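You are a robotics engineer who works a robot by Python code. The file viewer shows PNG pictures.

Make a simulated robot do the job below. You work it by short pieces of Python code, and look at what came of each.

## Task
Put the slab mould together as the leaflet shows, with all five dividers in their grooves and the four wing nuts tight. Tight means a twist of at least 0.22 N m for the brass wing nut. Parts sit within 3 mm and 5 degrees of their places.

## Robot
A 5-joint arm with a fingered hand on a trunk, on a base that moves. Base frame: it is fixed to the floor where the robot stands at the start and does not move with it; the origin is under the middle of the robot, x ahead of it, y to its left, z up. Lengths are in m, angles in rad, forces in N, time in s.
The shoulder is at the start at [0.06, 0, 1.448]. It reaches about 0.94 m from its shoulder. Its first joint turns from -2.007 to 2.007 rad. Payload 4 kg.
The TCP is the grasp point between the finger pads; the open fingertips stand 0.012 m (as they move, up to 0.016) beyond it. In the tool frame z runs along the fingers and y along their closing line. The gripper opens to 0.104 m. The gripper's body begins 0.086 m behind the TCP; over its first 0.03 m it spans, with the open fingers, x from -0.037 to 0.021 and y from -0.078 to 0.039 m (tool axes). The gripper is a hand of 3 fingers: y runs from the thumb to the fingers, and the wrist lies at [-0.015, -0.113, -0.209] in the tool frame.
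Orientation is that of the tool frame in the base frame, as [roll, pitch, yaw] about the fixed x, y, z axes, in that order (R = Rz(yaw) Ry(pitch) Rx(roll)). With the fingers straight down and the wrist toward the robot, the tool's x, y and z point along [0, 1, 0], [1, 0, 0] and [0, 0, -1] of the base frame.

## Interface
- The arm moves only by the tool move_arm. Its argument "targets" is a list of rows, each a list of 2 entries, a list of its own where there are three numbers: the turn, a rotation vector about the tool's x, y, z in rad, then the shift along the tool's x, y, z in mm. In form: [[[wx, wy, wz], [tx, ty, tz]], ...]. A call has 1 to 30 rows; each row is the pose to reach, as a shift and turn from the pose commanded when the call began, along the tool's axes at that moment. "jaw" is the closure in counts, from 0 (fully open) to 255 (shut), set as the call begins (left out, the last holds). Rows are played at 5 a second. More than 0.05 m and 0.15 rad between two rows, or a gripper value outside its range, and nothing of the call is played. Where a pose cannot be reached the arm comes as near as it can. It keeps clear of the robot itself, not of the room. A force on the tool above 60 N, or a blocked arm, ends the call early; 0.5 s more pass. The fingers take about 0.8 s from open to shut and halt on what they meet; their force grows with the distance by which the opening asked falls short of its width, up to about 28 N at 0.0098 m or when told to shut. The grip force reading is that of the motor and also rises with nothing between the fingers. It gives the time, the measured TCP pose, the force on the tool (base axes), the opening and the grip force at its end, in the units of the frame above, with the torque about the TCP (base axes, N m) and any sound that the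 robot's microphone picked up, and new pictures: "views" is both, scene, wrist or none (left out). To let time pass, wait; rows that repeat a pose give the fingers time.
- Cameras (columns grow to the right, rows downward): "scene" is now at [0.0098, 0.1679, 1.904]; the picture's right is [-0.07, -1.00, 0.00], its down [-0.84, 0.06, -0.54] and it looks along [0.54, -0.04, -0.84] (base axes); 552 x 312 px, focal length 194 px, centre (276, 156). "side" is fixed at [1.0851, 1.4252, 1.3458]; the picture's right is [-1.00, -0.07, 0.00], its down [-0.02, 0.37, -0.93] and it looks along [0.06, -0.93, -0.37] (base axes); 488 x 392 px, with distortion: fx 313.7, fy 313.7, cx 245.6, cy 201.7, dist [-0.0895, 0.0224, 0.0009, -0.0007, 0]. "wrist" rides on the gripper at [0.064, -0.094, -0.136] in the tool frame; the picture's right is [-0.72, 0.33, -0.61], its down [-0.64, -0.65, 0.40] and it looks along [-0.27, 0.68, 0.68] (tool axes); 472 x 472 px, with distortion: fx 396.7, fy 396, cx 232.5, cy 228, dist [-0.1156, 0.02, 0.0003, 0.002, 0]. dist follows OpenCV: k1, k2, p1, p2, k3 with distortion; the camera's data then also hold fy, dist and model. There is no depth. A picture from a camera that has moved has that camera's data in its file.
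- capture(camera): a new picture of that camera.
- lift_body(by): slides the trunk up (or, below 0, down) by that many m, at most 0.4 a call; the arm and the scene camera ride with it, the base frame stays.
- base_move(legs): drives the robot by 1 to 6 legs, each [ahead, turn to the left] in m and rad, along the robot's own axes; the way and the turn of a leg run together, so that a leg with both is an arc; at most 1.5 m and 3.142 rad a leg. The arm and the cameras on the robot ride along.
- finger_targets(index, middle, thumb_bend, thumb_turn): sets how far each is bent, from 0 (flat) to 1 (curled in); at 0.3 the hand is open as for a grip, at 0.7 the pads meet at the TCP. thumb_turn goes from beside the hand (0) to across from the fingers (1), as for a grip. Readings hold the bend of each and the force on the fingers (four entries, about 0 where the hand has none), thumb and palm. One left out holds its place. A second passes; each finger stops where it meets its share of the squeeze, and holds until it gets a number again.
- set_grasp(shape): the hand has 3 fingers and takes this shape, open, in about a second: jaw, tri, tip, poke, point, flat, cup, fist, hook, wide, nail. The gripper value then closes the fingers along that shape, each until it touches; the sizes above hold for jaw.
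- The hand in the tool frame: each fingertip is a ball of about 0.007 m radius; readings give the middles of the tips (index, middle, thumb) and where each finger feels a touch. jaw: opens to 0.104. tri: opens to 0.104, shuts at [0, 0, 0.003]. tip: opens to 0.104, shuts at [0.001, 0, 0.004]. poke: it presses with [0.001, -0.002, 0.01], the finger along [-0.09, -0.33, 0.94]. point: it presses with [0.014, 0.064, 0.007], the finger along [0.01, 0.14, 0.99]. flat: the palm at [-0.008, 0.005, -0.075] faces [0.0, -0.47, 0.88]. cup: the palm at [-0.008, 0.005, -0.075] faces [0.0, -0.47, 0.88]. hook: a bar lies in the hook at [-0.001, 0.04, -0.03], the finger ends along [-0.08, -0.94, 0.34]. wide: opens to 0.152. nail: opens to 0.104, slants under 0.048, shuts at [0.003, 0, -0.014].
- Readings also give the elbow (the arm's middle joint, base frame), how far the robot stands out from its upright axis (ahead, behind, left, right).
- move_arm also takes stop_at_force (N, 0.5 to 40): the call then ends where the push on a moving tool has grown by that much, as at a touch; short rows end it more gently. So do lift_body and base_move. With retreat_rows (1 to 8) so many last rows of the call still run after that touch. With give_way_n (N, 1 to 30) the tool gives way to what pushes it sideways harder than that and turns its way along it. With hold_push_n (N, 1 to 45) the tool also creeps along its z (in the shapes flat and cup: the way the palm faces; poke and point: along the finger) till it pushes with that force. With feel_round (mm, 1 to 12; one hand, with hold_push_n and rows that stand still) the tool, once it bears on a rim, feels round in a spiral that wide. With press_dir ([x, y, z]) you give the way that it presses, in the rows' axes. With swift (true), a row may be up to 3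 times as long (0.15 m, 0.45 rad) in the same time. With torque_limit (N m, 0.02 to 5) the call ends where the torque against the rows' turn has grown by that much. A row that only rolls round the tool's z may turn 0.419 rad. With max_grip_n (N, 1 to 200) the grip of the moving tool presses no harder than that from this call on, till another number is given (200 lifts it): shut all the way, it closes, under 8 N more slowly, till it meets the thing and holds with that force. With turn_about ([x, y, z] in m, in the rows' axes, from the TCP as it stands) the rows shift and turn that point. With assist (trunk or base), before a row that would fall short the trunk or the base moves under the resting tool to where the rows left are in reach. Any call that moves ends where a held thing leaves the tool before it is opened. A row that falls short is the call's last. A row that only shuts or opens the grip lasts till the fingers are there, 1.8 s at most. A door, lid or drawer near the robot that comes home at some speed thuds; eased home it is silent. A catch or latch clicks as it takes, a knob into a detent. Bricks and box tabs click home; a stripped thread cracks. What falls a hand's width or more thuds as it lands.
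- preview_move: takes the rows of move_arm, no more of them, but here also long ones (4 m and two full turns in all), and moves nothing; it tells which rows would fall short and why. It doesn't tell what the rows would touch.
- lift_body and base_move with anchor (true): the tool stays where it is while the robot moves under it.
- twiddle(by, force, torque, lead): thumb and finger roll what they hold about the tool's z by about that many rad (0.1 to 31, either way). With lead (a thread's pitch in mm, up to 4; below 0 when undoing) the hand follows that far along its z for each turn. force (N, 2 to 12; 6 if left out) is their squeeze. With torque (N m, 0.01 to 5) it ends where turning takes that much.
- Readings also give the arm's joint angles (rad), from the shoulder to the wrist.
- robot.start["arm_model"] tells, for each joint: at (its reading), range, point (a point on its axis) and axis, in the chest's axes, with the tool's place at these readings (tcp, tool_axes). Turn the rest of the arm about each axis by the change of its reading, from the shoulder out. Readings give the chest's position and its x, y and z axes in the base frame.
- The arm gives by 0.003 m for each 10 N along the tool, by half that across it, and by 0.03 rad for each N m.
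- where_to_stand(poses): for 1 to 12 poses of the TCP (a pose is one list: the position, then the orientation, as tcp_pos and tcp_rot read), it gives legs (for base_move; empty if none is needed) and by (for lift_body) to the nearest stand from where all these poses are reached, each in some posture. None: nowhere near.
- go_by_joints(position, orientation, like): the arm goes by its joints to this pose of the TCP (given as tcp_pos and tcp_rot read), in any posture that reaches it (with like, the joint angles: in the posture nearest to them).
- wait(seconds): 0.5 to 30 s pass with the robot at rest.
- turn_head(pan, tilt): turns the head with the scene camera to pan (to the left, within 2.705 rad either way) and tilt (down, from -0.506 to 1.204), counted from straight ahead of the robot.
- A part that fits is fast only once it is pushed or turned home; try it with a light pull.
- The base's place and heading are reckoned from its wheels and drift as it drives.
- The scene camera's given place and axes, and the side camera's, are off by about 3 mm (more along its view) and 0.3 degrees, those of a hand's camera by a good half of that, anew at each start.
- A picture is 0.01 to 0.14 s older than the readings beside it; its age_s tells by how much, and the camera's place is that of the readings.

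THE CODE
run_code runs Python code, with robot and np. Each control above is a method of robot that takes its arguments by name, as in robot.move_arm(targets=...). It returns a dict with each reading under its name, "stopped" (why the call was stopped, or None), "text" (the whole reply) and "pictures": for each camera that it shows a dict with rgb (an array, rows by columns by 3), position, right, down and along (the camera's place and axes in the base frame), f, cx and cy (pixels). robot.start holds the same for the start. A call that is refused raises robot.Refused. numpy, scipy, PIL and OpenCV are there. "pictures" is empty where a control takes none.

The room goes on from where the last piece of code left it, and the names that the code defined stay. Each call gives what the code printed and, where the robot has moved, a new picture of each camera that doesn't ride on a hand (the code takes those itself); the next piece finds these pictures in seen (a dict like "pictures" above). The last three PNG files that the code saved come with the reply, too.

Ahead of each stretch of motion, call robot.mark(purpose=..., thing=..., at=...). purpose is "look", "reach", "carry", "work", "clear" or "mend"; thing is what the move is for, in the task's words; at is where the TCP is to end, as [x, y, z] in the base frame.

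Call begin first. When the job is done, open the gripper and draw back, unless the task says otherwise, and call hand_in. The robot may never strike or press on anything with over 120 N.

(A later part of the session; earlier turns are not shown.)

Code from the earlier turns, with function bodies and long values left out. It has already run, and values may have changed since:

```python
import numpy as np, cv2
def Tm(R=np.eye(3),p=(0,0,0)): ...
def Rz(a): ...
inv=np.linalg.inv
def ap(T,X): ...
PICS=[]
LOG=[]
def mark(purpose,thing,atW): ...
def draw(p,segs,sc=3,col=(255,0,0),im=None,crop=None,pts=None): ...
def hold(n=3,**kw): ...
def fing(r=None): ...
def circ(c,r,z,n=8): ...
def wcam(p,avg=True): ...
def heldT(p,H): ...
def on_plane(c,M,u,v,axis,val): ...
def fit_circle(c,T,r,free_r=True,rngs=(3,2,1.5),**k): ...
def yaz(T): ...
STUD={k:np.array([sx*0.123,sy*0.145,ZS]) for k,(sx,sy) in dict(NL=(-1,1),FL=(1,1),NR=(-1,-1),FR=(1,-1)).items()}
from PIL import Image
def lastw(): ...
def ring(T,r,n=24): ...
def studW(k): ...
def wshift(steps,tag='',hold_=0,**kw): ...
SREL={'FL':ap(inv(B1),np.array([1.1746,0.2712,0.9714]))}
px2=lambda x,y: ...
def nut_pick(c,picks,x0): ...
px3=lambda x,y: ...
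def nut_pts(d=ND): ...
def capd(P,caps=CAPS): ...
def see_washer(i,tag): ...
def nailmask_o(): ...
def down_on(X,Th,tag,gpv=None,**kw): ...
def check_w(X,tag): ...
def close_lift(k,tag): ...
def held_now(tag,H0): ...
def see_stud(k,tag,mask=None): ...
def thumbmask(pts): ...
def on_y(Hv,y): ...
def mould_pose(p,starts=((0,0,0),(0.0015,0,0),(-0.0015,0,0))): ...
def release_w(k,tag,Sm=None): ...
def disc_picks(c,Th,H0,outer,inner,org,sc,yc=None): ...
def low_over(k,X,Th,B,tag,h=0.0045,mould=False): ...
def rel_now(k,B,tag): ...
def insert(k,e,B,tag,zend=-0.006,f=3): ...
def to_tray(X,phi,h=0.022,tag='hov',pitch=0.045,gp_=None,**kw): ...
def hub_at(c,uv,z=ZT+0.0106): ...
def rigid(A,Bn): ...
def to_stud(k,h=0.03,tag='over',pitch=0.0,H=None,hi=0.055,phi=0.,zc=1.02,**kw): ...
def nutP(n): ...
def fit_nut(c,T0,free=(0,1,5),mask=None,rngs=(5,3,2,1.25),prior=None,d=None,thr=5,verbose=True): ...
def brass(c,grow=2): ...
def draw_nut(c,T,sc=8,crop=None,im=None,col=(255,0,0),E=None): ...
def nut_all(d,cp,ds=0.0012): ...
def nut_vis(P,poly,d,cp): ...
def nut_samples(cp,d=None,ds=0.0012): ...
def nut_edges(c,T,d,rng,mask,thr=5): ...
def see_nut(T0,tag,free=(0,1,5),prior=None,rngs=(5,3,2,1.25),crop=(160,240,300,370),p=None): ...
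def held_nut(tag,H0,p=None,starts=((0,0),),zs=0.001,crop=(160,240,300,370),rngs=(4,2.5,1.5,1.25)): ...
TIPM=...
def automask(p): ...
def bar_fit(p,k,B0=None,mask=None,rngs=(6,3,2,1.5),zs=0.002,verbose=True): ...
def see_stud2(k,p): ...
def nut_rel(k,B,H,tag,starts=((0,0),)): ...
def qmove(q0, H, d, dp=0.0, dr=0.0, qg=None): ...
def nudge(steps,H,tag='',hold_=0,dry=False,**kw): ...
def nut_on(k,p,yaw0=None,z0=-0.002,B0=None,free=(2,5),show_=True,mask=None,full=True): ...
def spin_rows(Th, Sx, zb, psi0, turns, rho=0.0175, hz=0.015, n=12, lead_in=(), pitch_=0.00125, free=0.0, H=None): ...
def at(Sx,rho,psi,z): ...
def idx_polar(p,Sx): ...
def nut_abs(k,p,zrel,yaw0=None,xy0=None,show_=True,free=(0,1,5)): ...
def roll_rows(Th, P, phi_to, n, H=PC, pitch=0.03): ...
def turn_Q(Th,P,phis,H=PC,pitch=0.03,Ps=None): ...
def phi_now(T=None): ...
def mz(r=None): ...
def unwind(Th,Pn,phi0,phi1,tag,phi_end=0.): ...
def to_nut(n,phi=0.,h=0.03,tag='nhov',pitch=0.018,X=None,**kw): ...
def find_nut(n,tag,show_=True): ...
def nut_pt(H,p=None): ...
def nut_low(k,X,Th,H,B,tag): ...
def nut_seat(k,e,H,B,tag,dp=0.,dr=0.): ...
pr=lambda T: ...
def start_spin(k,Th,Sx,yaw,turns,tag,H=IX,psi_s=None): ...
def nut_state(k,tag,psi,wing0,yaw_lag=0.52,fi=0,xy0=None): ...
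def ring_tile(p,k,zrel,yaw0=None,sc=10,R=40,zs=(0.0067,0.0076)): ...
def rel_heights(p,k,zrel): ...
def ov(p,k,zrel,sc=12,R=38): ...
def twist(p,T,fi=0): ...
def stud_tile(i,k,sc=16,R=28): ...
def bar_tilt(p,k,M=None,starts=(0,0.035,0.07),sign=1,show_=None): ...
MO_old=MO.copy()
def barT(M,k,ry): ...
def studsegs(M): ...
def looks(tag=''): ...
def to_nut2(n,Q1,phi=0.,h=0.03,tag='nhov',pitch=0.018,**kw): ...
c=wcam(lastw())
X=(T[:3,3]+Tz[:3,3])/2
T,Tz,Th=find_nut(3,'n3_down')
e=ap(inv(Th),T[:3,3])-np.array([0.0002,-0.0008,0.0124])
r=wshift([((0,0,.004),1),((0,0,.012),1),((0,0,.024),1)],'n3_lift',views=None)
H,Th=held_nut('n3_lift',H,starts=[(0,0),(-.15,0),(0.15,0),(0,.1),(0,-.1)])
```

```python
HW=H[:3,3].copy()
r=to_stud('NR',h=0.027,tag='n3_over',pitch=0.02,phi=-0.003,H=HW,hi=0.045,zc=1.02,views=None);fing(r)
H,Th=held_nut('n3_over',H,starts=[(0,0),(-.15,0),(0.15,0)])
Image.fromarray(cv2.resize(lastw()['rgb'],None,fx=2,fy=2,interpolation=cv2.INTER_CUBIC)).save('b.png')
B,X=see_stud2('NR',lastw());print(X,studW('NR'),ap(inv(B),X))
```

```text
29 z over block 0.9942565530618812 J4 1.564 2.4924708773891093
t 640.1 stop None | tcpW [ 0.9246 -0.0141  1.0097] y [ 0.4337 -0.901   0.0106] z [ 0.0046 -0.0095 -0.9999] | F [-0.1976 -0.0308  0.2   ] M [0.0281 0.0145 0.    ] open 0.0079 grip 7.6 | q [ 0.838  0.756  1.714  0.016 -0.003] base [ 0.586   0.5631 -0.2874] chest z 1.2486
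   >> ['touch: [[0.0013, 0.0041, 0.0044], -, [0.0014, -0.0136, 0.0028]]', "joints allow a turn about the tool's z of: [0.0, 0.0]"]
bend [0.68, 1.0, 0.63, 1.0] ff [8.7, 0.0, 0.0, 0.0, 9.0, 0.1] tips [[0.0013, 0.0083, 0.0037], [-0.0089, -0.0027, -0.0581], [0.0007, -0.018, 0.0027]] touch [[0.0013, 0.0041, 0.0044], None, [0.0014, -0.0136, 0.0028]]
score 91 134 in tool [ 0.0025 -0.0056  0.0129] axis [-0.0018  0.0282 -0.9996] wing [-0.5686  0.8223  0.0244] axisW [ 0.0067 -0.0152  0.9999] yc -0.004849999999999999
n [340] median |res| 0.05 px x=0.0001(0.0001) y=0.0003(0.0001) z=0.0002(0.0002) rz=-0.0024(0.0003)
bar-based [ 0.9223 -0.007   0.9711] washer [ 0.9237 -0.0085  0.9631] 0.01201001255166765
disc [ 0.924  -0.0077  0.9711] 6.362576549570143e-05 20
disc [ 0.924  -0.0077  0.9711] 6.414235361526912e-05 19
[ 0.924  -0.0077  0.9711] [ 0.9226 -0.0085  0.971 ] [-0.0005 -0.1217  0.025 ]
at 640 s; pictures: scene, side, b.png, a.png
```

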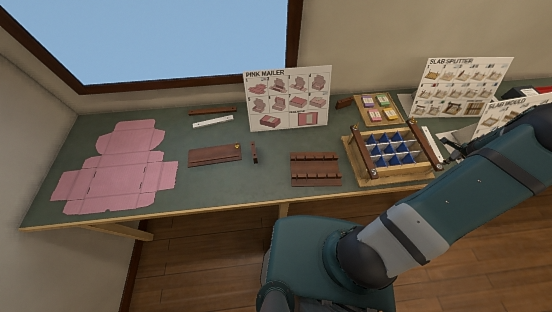

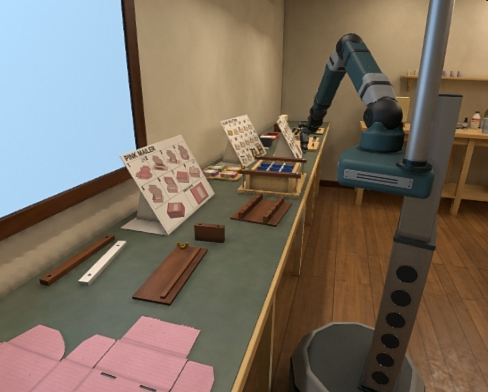

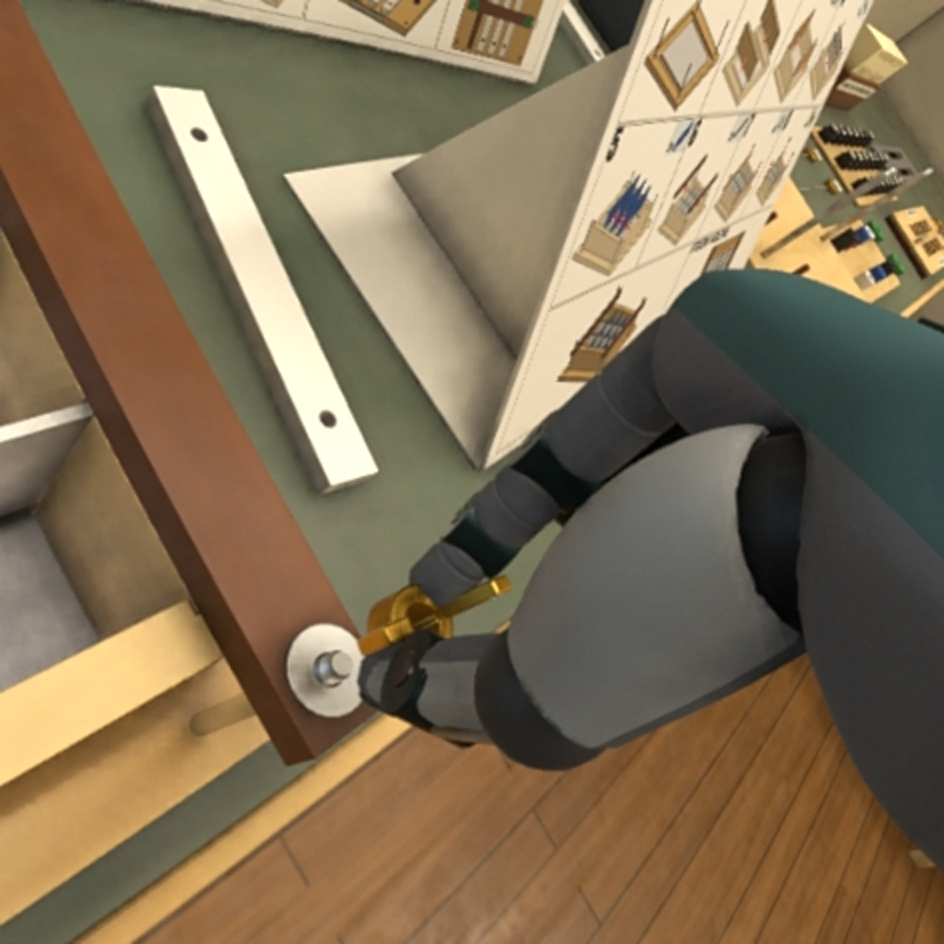

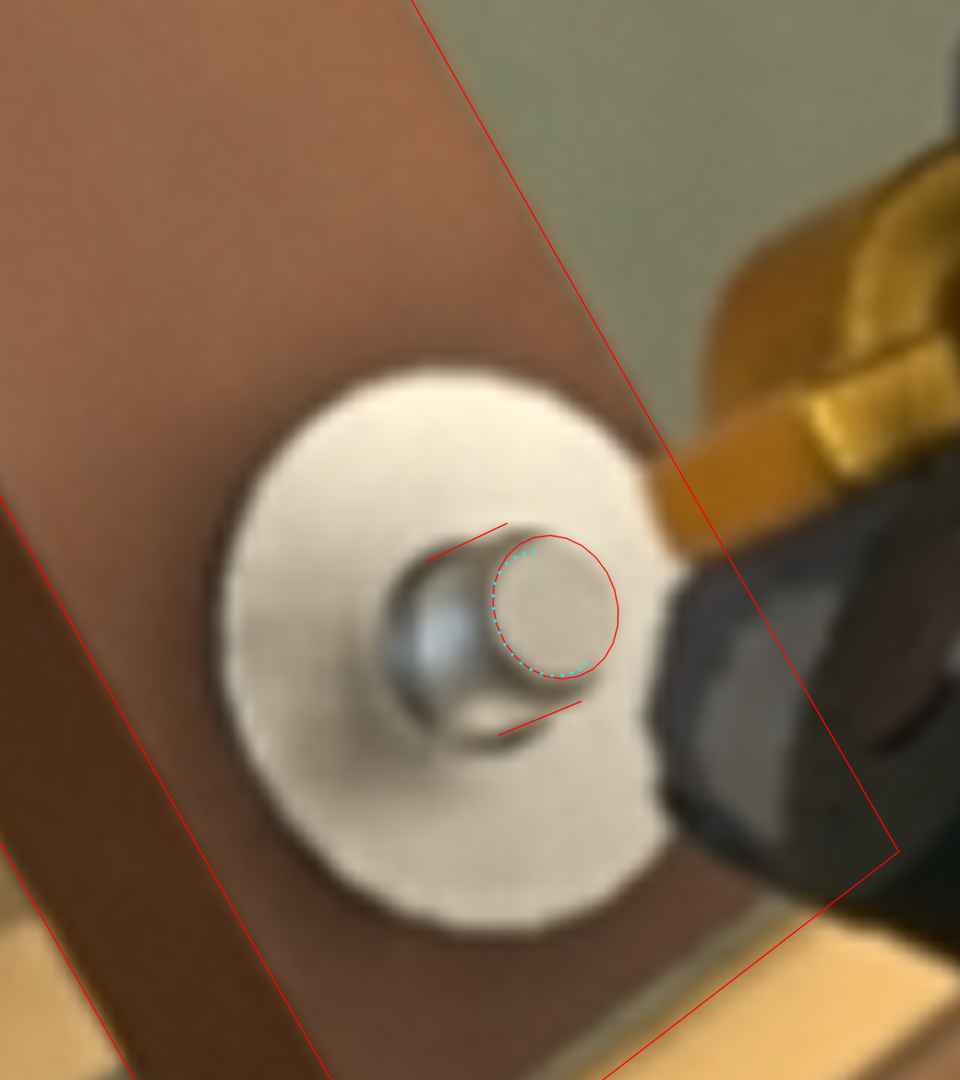

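```python
SREL['NR']=ap(inv(B),X);XNR=X.copy()
e,H,Th,Sx=nut_low('NR',X,Th,H,B,'n3_low');print(Sx,ap(Th,nut_pt(H)),Th[:3,:3]@H[:3,2])
```

```text
[-0.001   0.0006 -0.0218]
t 641.2 stop None | tcpW [ 0.9248 -0.0134  0.9865] y [ 0.4337 -0.901   0.0126] z [ 0.0037 -0.0122 -0.9999] | F [0.281 0.145 0.3  ] M [-0.0441  0.0235  0.02  ] open 0.0082 grip 7.5 | q [ 0.84   0.798  1.712 -0.024 -0.003] base [ 0.586   0.5631 -0.2874] chest z 1.2486
   >> ['touch: [[0.001, 0.004, 0.0044], -, [-0.001, -0.0129, 0.0026]]', "joints allow a turn about the tool's z of: [0.0, 0.0]"]
bend [0.68, 1.0, 0.63, 1.0] ff [8.7, 0.1, 0.0, 0.2, 9.1, 0.1] tips [[0.0013, 0.0083, 0.0037], [-0.0089, -0.0027, -0.0581], [0.0005, -0.0179, 0.0032]] touch [[0.001, 0.004, 0.0044], None, [-0.001, -0.0129, 0.0026]]
score 93 137 in tool [ 0.0023 -0.0066  0.0121] axis [ 0.0106  0.0605 -0.9981] wing [-0.5371  0.8423  0.0455] axisW [ 0.0321 -0.0378  0.9987] yc -0.0048
n [347] median |res| 0.06 px x=0.0023(0.0001) y=0.0016(0.0001) z=-0.0012(0.0002) rz=-0.0001(0.0003)
nut-stud [-0.0025 -0.0005  0.0049]
e [-0.0025 -0.0011  0.0041]
[ 0.9263 -0.0061  0.9698] [ 0.9237 -0.0072  0.9739] [ 0.0321 -0.0378  0.9987]
at 641 s; pictures: scene, side, a.png
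```

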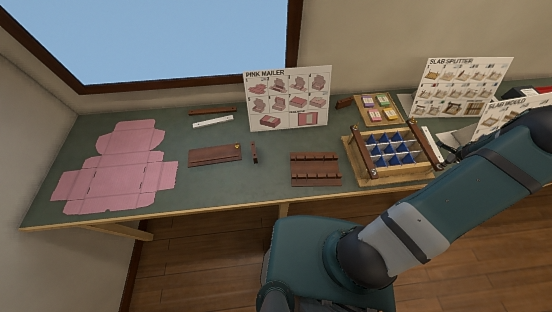

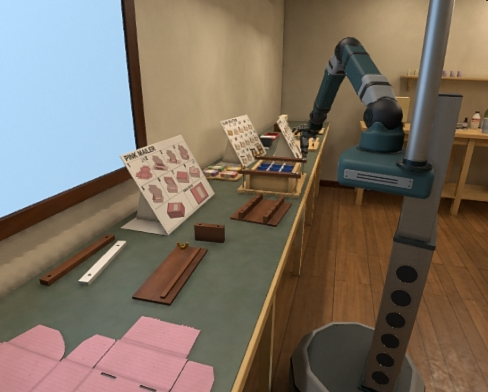

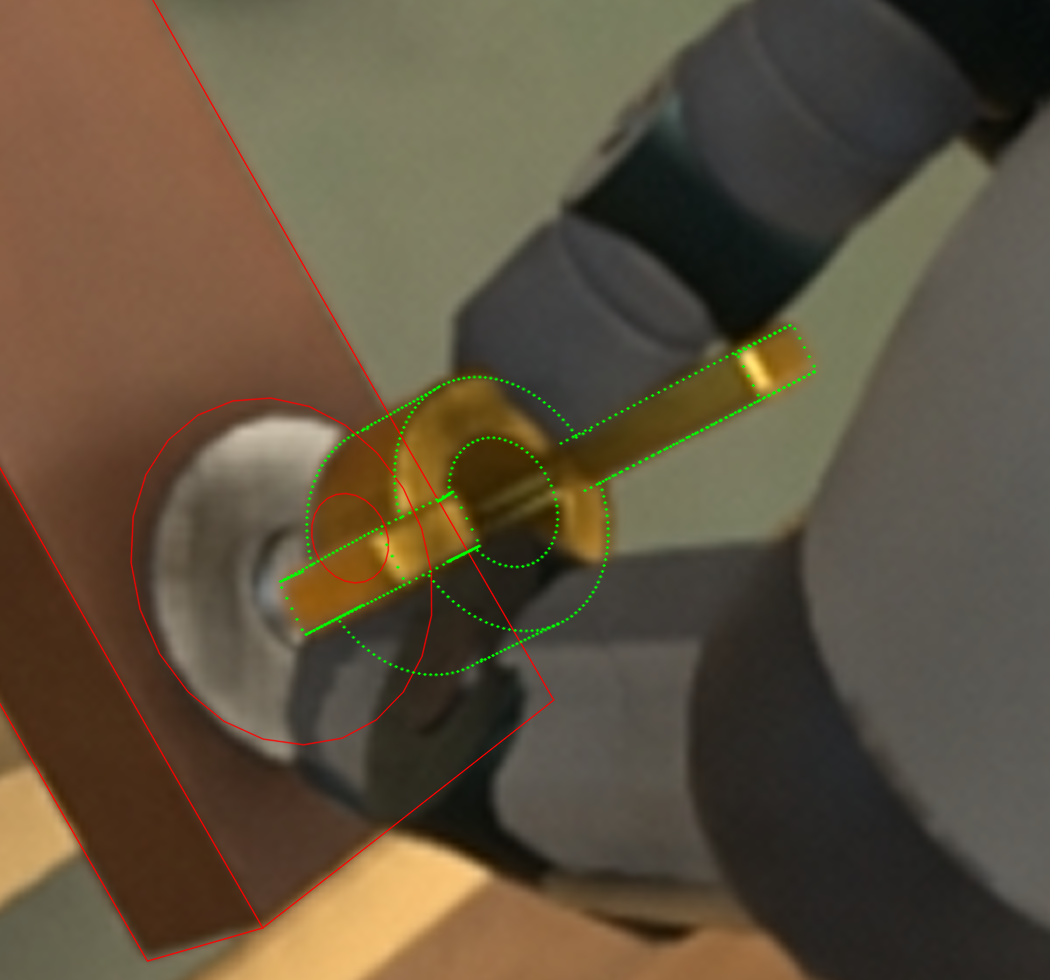

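```python
p_o=[p for p in PICS if p['tag']=='n3_over'][-1];p_l=lastw()
B_o,_,_=bar_fit(p_o,'NR',Tm(p=[0.0023,0,0])@B);SREL['NR']=ap(inv(B_o),XNR);print(SREL['NR'])
B_l,S2,_=bar_fit(p_l,'NR',B_o);Sx=ap(B_l,SREL['NR']);c=wcam(p_l)
ow=fit_circle(c,Tm(p=Sx-[0,0,0.008]),0.012,free_r=False,rngs=(3,2,1.5),sign=-1,mask=brass(c,2)|TIPM,n=60,thr=8)
print('stud by bar',Sx,'washer now',ow[0] if ow else None,len(ow[3]) if ow else 0,'-> stud',None if not ow else ow[0]+[0.0003,0.0008,0.008])
Hm=np.array([0.0024,-0.0058,0.0128])
print('nut',ap(Th,nut_pt(H)),ap(Th,Hm),'e',ap(Th,Hm)-Sx)
im=draw(c,circ(Sx,0.003,Sx[2],24)+ring(Tm(p=Sx-[0.0003,0.0008,.008]),0.012)+S2,sc=7);Image.fromarray(draw_nut(c,Th@H,7,im=im,col=(0,255,0),crop=(140,240,290,380))).save('a.png')
```

```text
n [339] median |res| 0.05 px x=-0.0003(0.0001) y=-0.0000(0.0001) z=0.0000(0.0002) rz=-0.0000(0.0003)
[-0.0005 -0.1237  0.025 ]
n [347] median |res| 0.06 px x=0.0003(0.0001) y=0.0016(0.0001) z=-0.0012(0.0002) rz=-0.0001(0.0003)
stud by bar [ 0.9243 -0.0061  0.9698] washer now [ 0.9242 -0.0069  0.9618] 14 -> stud [ 0.9245 -0.0061  0.9698]
nut [ 0.9237 -0.0072  0.9739] [ 0.9243 -0.0073  0.974 ] e [-0.     -0.0012  0.0042]
at 641 s; pictures: a.png
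```

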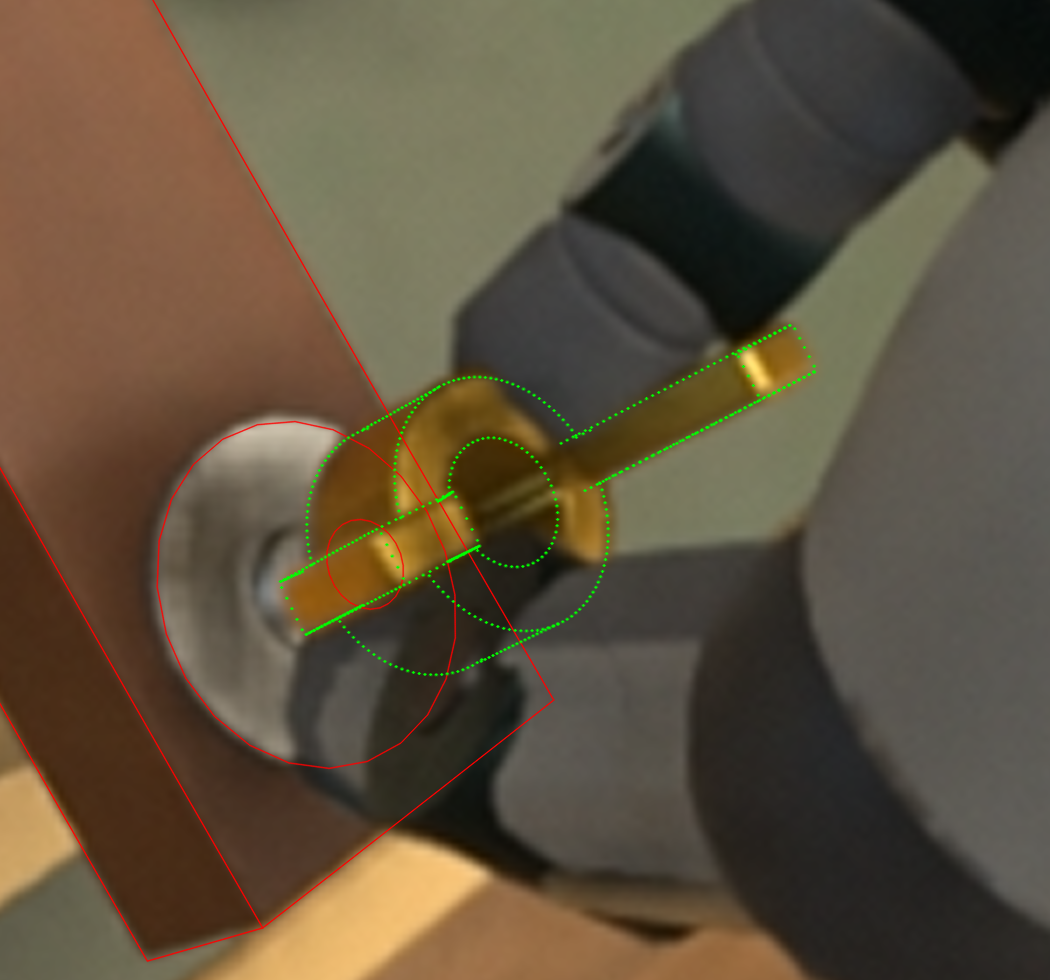

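```python
B=B_l;H[:3,3]=(Hm+H[:3,3])/2
e,H,Th,Sx=nut_seat('NR',np.array([-0.0002,-0.0012,0.004]),H,B,'n3_on',dp=0.018);print(Sx,Th[:3,:3]@H[:3,2],ap(Th,nut_pt(H))-Sx)
```

```text
t 642.6 stop stopped in row 4: the force on the tool changed by as much as was asked; the commanded pose now lies on the row's line, as far along as the tool got | tcpW [ 0.9253 -0.0123  0.9831] y [ 0.4327 -0.901   0.0306] z [ 0.0096 -0.0293 -0.9995] | F [-1.0241  2.6742 -0.6   ] M [ 0.0182  0.013  -0.04  ] open 0.0082 grip 7.8 | q [ 0.838  0.803  1.726 -0.065 -0.005] base [ 0.586   0.5631 -0.2874] chest z 1.2485
   >> ['touch: [[0.0015, 0.0035, 0.0042], -, [0.0004, -0.0138, 0.004]]', "joints allow a turn about the tool's z of: [0.0, 0.0]", "stopped in row 4: the force on the tool changed by as much as was asked; the commanded pose now lies on the row's line, as far along as the tool got"]
bend [0.68, 1.0, 0.63, 1.0] ff [7.7, 0.0, 0.1, 0.0, 10.9, 0.0] tips [[0.0013, 0.0083, 0.0037], [-0.0089, -0.0027, -0.0581], [-0.0001, -0.0196, 0.0034]] touch [[0.0015, 0.0035, 0.0042], None, [0.0004, -0.0138, 0.004]]
score 96 134 in tool [ 0.002  -0.0062  0.0129] axis [-0.0029  0.0294 -0.9996] wing [-0.5054  0.8625  0.027 ] axisW [-0.0005  0.0027  1.    ] yc -0.00565
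n [345] median |res| 0.07 px x=0.0004(0.0001) y=-0.0009(0.0001) z=0.0024(0.0002) rz=-0.0012(0.0003)
nut-stud [-0.0001  0.0005 -0.0019]
[ 0.9247 -0.007   0.9722] [-0.0005  0.0027  1.    ] [-0.0001  0.0007 -0.0017]
at 643 s; pictures: scene, side, a.png
```

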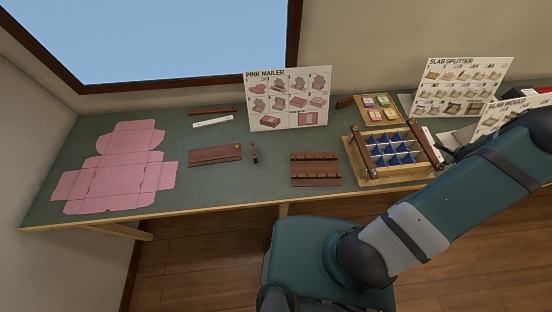

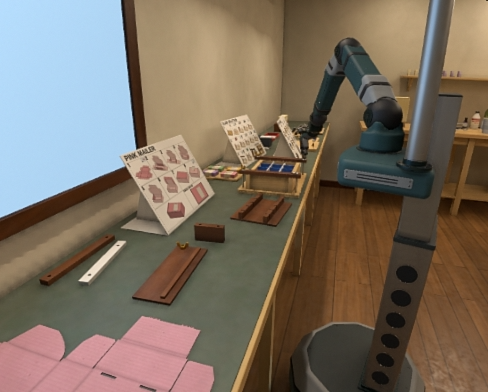

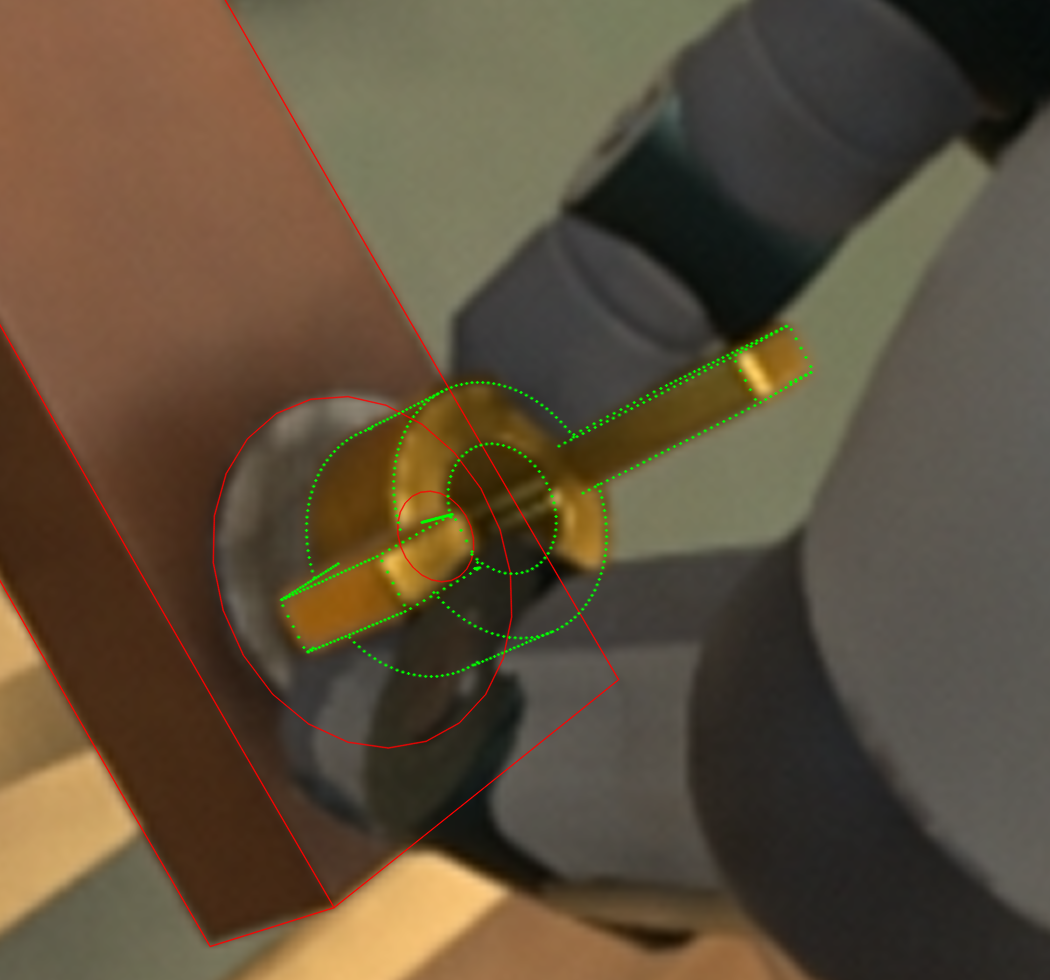

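```python
mark('work','wing nut',Th[:3,3])
r=wshift([((-0.0004,0.001,0.0022),1)],'n3_pull',hold_=2,views=None);fing(r)
e,H,Th,Sx=nut_rel('NR',B,H,'n3_pull',starts=[(0,0),(0,.1),(0,-.1)]);Tn=Th@H;yaw=np.arctan2(Tn[1,0],Tn[0,0]);print(Sx,ap(Th,nut_pt(H))-Sx,'yaw',yaw,'az',yaz(Th))
```

```text
t 643.4 stop None | tcpW [ 0.9243 -0.0109  0.985 ] y [ 0.4327 -0.901   0.0306] z [ 0.0096 -0.0293 -0.9995] | F [0.6762 0.2066 0.6   ] M [-0.0114  0.0083  0.    ] open 0.0068 grip 8.1 | q [ 0.84   0.794  1.731 -0.061 -0.005] base [ 0.586   0.5631 -0.2874] chest z 1.2486
   >> ['mean force: [-0.07, 0.34, -0.42]', 'touch: [[0.0014, 0.0049, 0.0046], -, [0.0, -0.0119, 0.0035]]', "joints allow a turn about the tool's z of: [0.0, 0.0]"]
bend [0.67, 1.0, 0.64, 1.0] ff [9.2, 0.0, 0.0, 0.0, 9.6, 0.1] tips [[0.0011, 0.0095, 0.0059], [-0.0089, -0.0027, -0.0581], [-0.0005, -0.0169, 0.0036]] touch [[0.0014, 0.0049, 0.0046], None, [0.0, -0.0119, 0.0035]]
score 100 135 in tool [ 0.002  -0.005   0.0125] axis [-0.0174  0.0425 -0.999 ] wing [-0.5403  0.8403  0.0453] axisW [-0.0082 -0.0162  0.9998] yc -0.0036999999999999993
n [347] median |res| 0.06 px x=-0.0002(0.0001) y=0.0002(0.0001) z=0.0001(0.0002) rz=-0.0004(0.0003)
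nut-stud [-0.0003 -0.0007  0.0029]
[ 0.9241 -0.0059  0.9699] [-0.0003 -0.001   0.0025] yaw -1.6935660963002455 az -1.1225495679459716
at 643 s; pictures: scene, side, a.png
```

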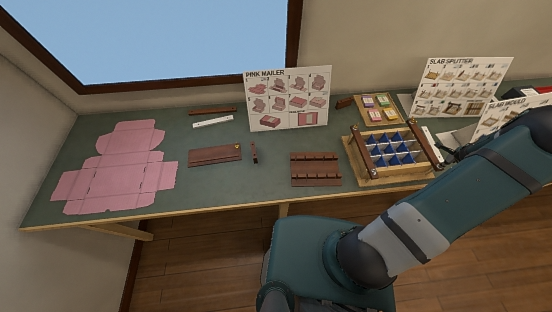

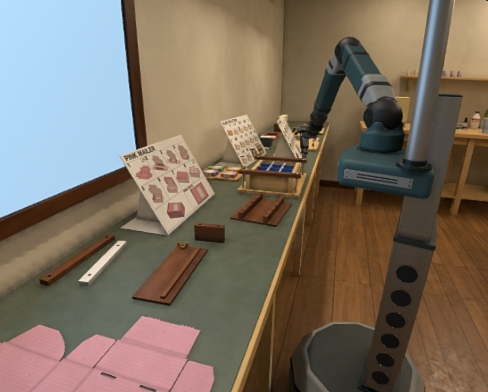

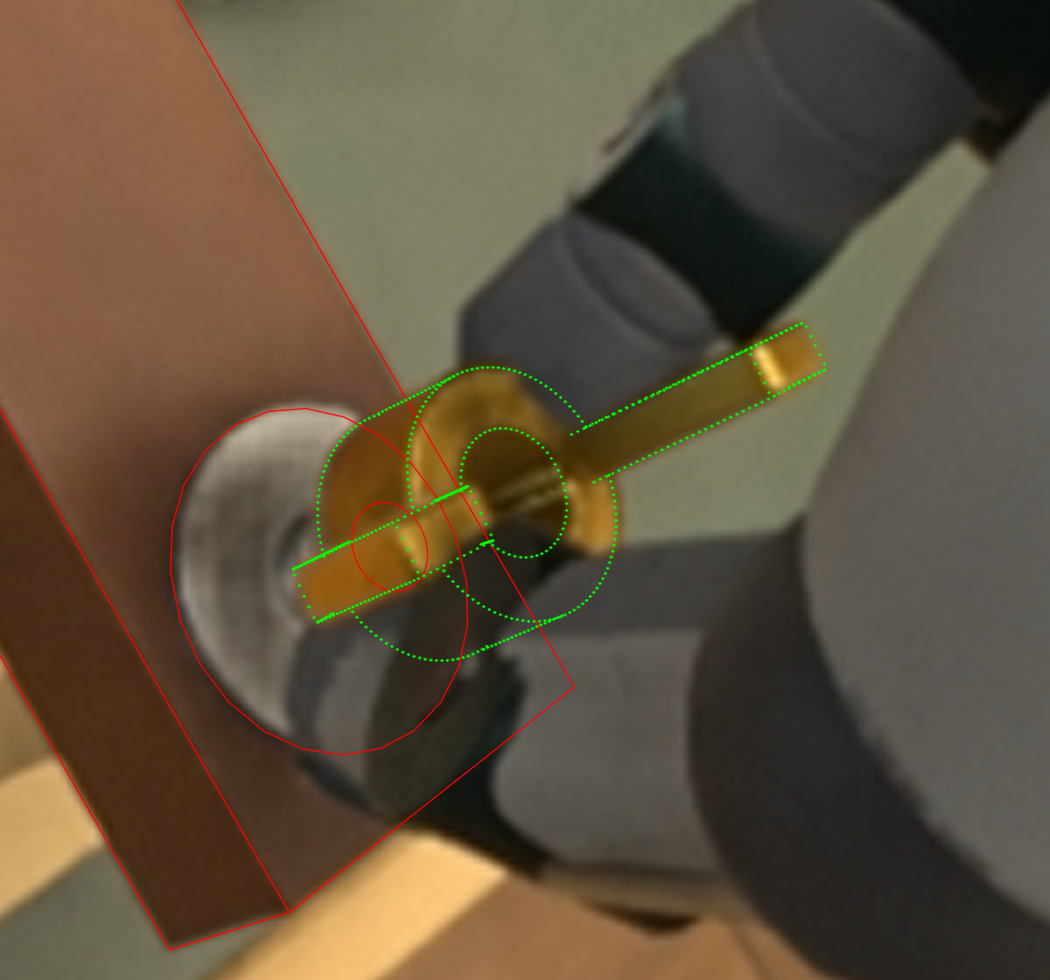

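```python
r=nudge([(np.array([0.0001,0.0004,-0.002]),1),(np.array([0.0001,0.0004,-0.0075]),4)],H[:3,3],'n3_on2',hold_=2,views=None,stop_at_force=5);fing(r)
e,H,Th,Sx=nut_rel('NR',B,H,'n3_on2',starts=[(0,0),(0,.1),(0,-.1)]);Tn=Th@H;yaw=np.arctan2(Tn[1,0],Tn[0,0]);print(Sx,ap(Th,nut_pt(H))-Sx,'yaw',yaw,'az',yaz(Th))
```

```text
t 645.0 stop None | tcpW [ 0.9242 -0.0117  0.9807] y [ 0.4327 -0.9009  0.0326] z [ 0.0105 -0.0311 -0.9995] | F [0.0218 0.5094 2.6   ] M [0.0167 0.0228 0.    ] open 0.0074 grip 8.4 | q [ 0.838  0.806  1.73  -0.073 -0.005] base [ 0.586   0.5631 -0.2874] chest z 1.2486
   >> ['mean force: [-0.25, 0.69, 3.95]', 'touch: [[0.0007, 0.005, 0.0041], -, [0.0006, -0.0127, 0.0036]]', "joints allow a turn about the tool's z of: [0.0, 0.0]"]
bend [0.67, 1.0, 0.64, 1.0] ff [9.7, 0.1, 0.1, 0.1, 10.5, 0.0] tips [[0.0011, 0.0074, 0.0034], [-0.0089, -0.0027, -0.0581], [0.0007, -0.0182, 0.0031]] touch [[0.0007, 0.005, 0.0041], None, [0.0006, -0.0127, 0.0036]]
score 95 136 in tool [ 0.0019 -0.0048  0.0121] axis [ 0.0025  0.0261 -0.9997] wing [-0.5331  0.8458  0.021 ] axisW [0.0023 0.0092 1.    ] yc -0.0054
n [349] median |res| 0.07 px x=-0.0003(0.0001) y=-0.0010(0.0001) z=0.0006(0.0002) rz=0.0001(0.0003)
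nut-stud [-0.0001 -0.0001 -0.0019]
[ 0.924  -0.0071  0.9704] [-0.      0.0002 -0.0014] yaw -1.6841964268491156 az -1.121825686295081
at 645 s; pictures: scene, side, a.png
```

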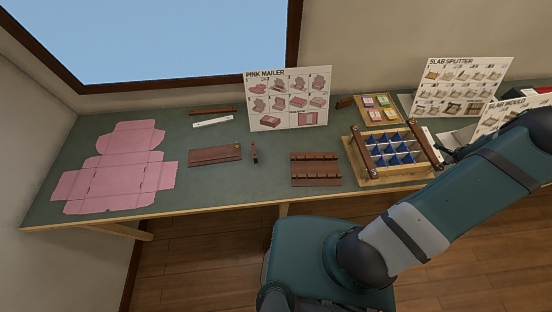

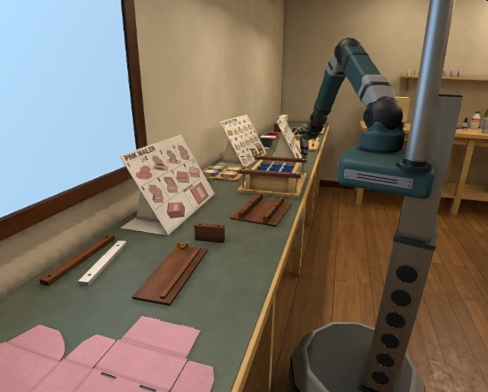

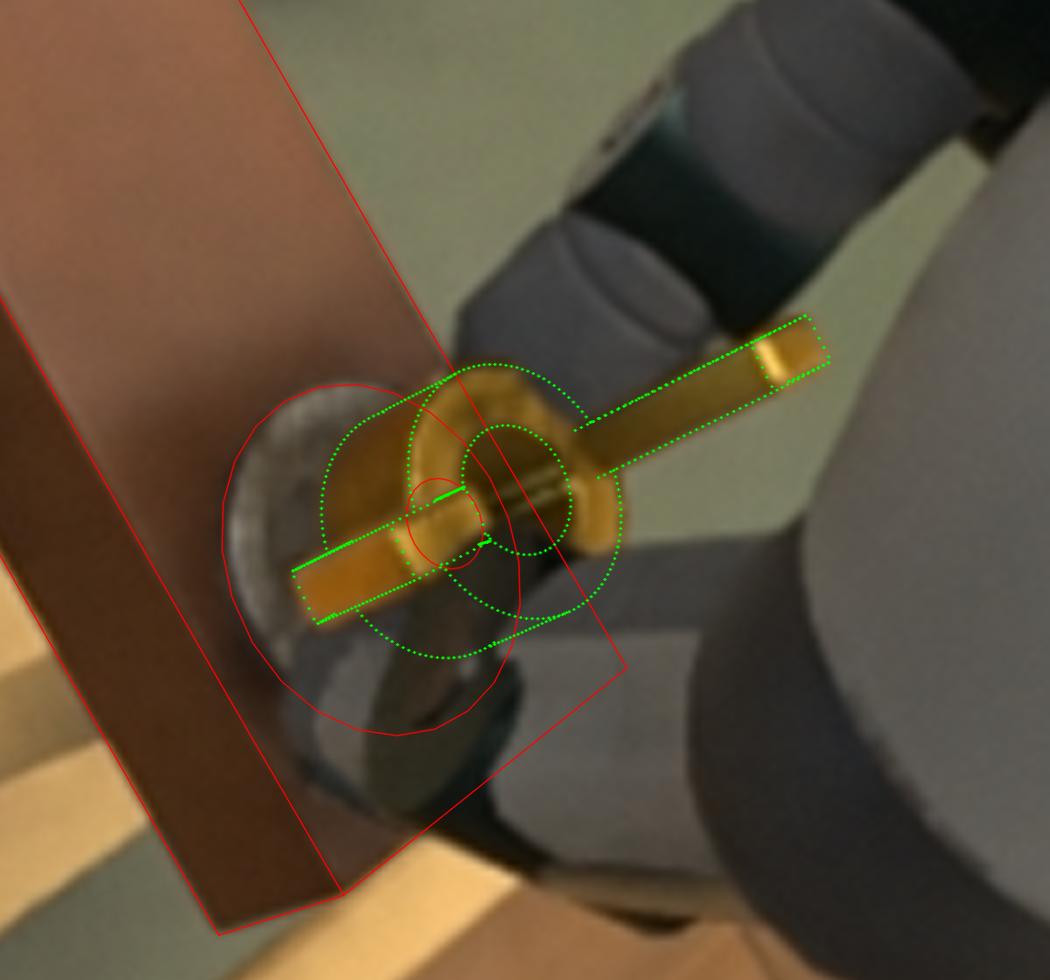

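```python
r=wshift([((0,0,0.0025),1),((0,0,0.0045),1)],'n3_pull2',hold_=2,views=None);fing(r)
e,H,Th,Sx=nut_rel('NR',B,H,'n3_pull2',starts=[(0,0),(0,.1),(0,-.1)]);Tn=Th@H;yaw=np.arctan2(Tn[1,0],Tn[0,0]);print(Sx,ap(Th,nut_pt(H))-Sx,'yaw',yaw,'az',yaz(Th))
```

```text
t 645.9 stop None | tcpW [ 0.9238 -0.0124  0.9837] y [ 0.4327 -0.901   0.0306] z [ 0.0096 -0.0293 -0.9995] | F [-0.3952 -0.0616 -0.5   ] M [-0.0167 -0.0228 -0.01  ] open 0.0074 grip 7.7 | q [ 0.838  0.798  1.731 -0.066 -0.005] base [ 0.586   0.5631 -0.2874] chest z 1.2485
   >> ['mean force: [0.19, 0.45, -0.16]', 'touch: [[0.0007, 0.0047, 0.004], -, [0.0005, -0.0126, 0.0043]]', "joints allow a turn about the tool's z of: [0.0, 0.0]"]
bend [0.67, 1.0, 0.64, 1.0] ff [9.4, 0.0, 0.1, 0.1, 9.8, 0.1] tips [[0.0015, 0.0088, 0.004], [-0.0089, -0.0027, -0.0581], [0.0007, -0.0182, 0.0031]] touch [[0.0007, 0.0047, 0.004], None, [0.0005, -0.0126, 0.0043]]
score 105 134 in tool [ 0.0022 -0.005   0.0124] axis [-0.027   0.0247 -0.9994] wing [-0.5338  0.8449  0.0354] axisW [-0.0244 -0.004   0.9997] yc -0.0047
n [347] median |res| 0.06 px x=-0.0006(0.0001) y=-0.0011(0.0001) z=0.0008(0.0002) rz=-0.0009(0.0003)
nut-stud [ 0.0002 -0.0001  0.0007]
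[ 0.9237 -0.0072  0.9706] [0.0002 0.     0.0008] yaw -1.685976764602391 az -1.1228210027393395
at 646 s; pictures: scene, side, a.png
```

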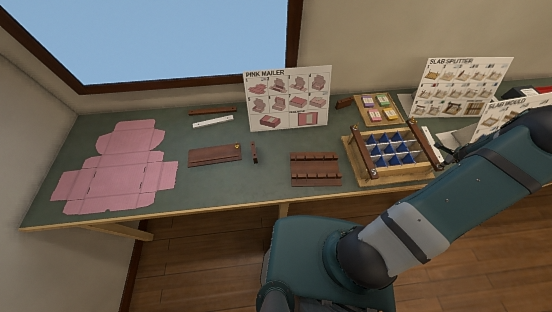

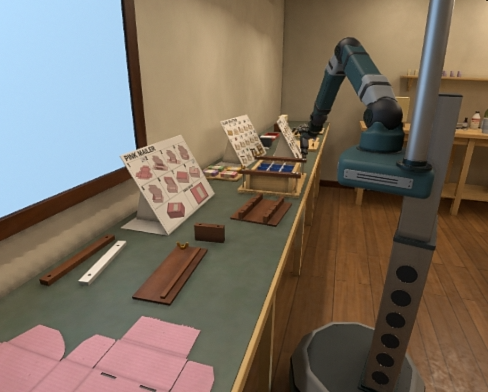

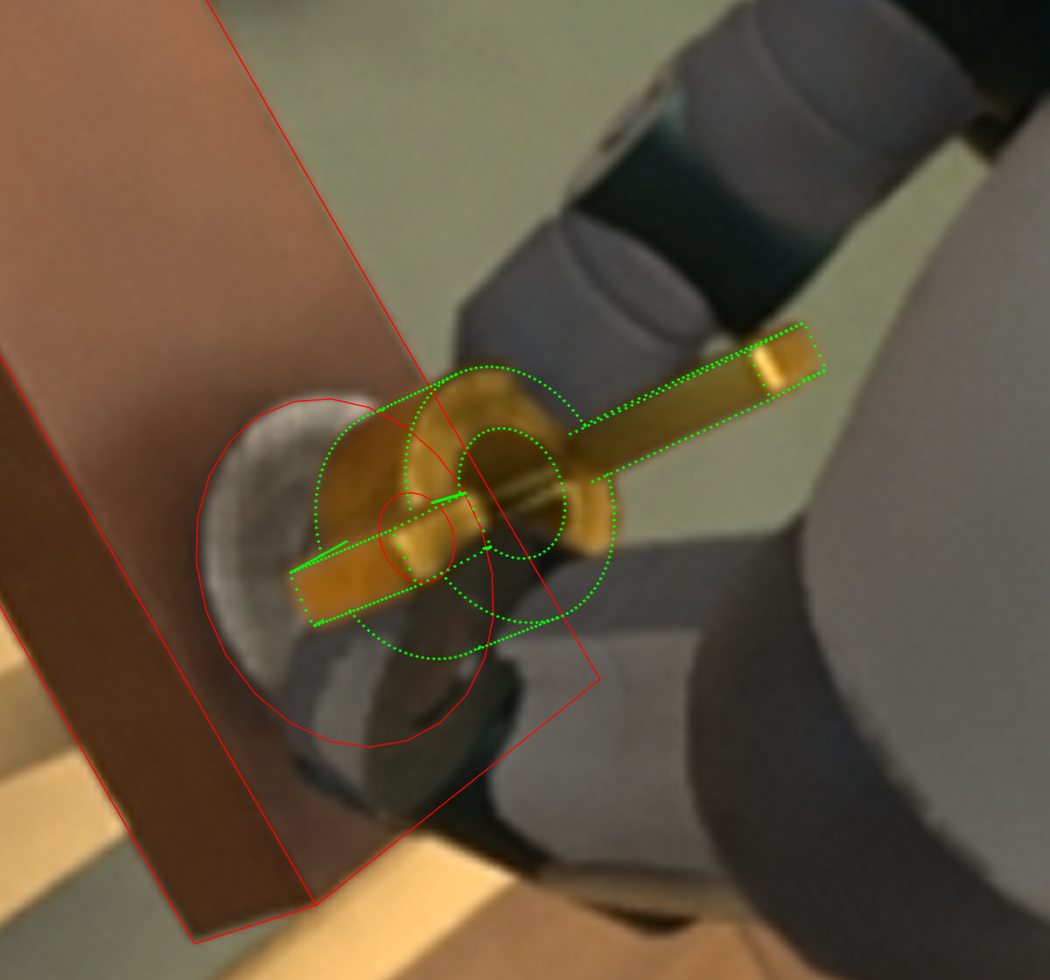

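```python
tiles=[]
for i in (273,274,275,290,291,292):
    p=PICS[i];c=wcam(p);k='FL' if i<280 else 'FR';Tt=heldT(p,np.eye(4));best=None;mk=~brass(c,1)
    S0=ap(MO_old,STUD[k])+[0,0,.001]
    for dz in (0.003,-0.0017):
      for a in yaz(Tt)+np.array([0.9,1.1,1.3,1.5]):
        o=fit_nut(c,Tm(Rz(a),S0+[0,0,dz]),free=(0,1,5),mask=mk,rngs=(5,3,2,1.25),verbose=False)
        if best is None or o[1]>best[1]: best=o
    T_=best[0];print(i,p['tag'],'yaw %.3f'%np.arctan2(T_[1,0],T_[0,0]),best[1],Tt[:3,3],p['st']['finger forces'],p['st']['wrist_force'])
    tiles.append(cv2.resize(p['rgb'][240:370,150:290],None,fx=4.5,fy=4.5,interpolation=cv2.INTER_CUBIC))
Image.fromarray(np.vstack([np.hstack(tiles[:3]),np.hstack(tiles[3:])])).save('a.png')
print([l[1]['text'] for l in LOG if l[0]=='n1_tw' and 'time_s' in l[1]][0][:1500]);print([l[1]['text'] for l in LOG if l[0]=='n2_pull' and 'time_s' in l[1]][0][:500])
```

```text
273 n1_low yaw 0.694 54 [1.1763 0.2681 0.987 ] [7.0, 0.1, 0.0, 0.0, 7.0, 0.1] [0.6, -0.6, 0.9]
274 n1_on yaw 0.677 71 [1.177  0.2695 0.9818] [8.2, 0.1, 0.1, 0.1, 8.4, 0.1] [0.2, 1.0, 0.9]
275 n1_tw yaw 0.722 99 [1.1772 0.2696 0.9814] [0.0, 0.0, 0.0, 0.1, 0.0, 0.1] [-0.1, -0.6, 0.4]
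290 n2_low yaw 0.169 48 [ 1.1673 -0.0193  0.987 ] [6.6, 0.0, 0.0, 0.0, 6.6, 0.0] [0.6, -0.6, -0.1]
291 n2_on yaw 0.219 57 [ 1.1669 -0.0184  0.9821] [6.6, 0.0, 0.0, 0.1, 6.9, 0.1] [-0.7, 0.4, 1.5]
292 n2_pull yaw 0.454 47 [ 1.1665 -0.0202  0.9827] [5.7, 0.1, 0.0, 0.0, 7.9, 0.1] [0.8, 1.9, -1.2]
time_s: 532.9
tcp_pos: [1.1829, 0.0353, 0.9807]
tcp_rot: [3.11, 0.024, 0.95]
wrist_force: [-0.1, -0.6, 0.4]
wrist_torque: [-0.04, 0.01, -0.02]
opening: 0.0152
grip_force: 0.0
shape: tip
bend: [0.65, 0.96, 0.64, 1.0]
finger forces: [0.0, 0.0, 0.0, 0.1, 0.0, 0.1]
fingertips: [[0.006, 0.0129, 0.0043], [-0.0095, -0.0031, -0.0527], [-0.0036, -0.0185, 0.0031]]
joint angles: [0.211, 0.763, 0.0, 1.82, 0.0, -0.12, -0.04]
elbow: [0.9036, 0.2318, 1.4692]
trunk travel left (down, up): [-0.762, 0.228]
robot x, y, heading: [0.6437, 0.4165, -0.442]
stands out: [0.692, 0.286, 0.326, 0.326]
chest position: [0.6426, 0.4152, 1.2481]
chest axes: [[0.9041, -0.4274, 0.0], [0.4274, 0.9041, -0.0001], [0.0001, 0.0001, 1.0]]
head pan, tilt: [0.15, 1.049]
fingers rolled: 0.576
strokes: 2
stopped: it turns too hard, or the strokes slip, at about 0.12 N m
time_s: 582.4
tcp_pos: [1.1277, -0.2486, 0.9823]
tcp_rot: [3.103, 0.015, 0.596]
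wrist_force: [0.8, 1.9, -1.2]
mean force: [0.12, 2.17, -1.39]
wrist_torque: [0.04, -0.02, -0.04]
opening: 0.0106
grip_force: 7.2
shape: tip
bend: [0.66, 1.0, 0.66, 1.0]
finger forces: [5.7, 0.1, 0.0, 0.0, 7.9, 0.1]
fingertips: [[0.0019, 0.0108, 0.0043], [-0.0076, -0.0015, -0.0587], [0.0026, -0.0144, 0.0032]]
touch: [[0.002, 0.0062, 0.0048], -, [0.0012, -0.0089, 0.002]]
joint angles: [0.553, 1.178, 0.0, 0.951, 0.0, 0.
at 646 s; pictures: a.png
```

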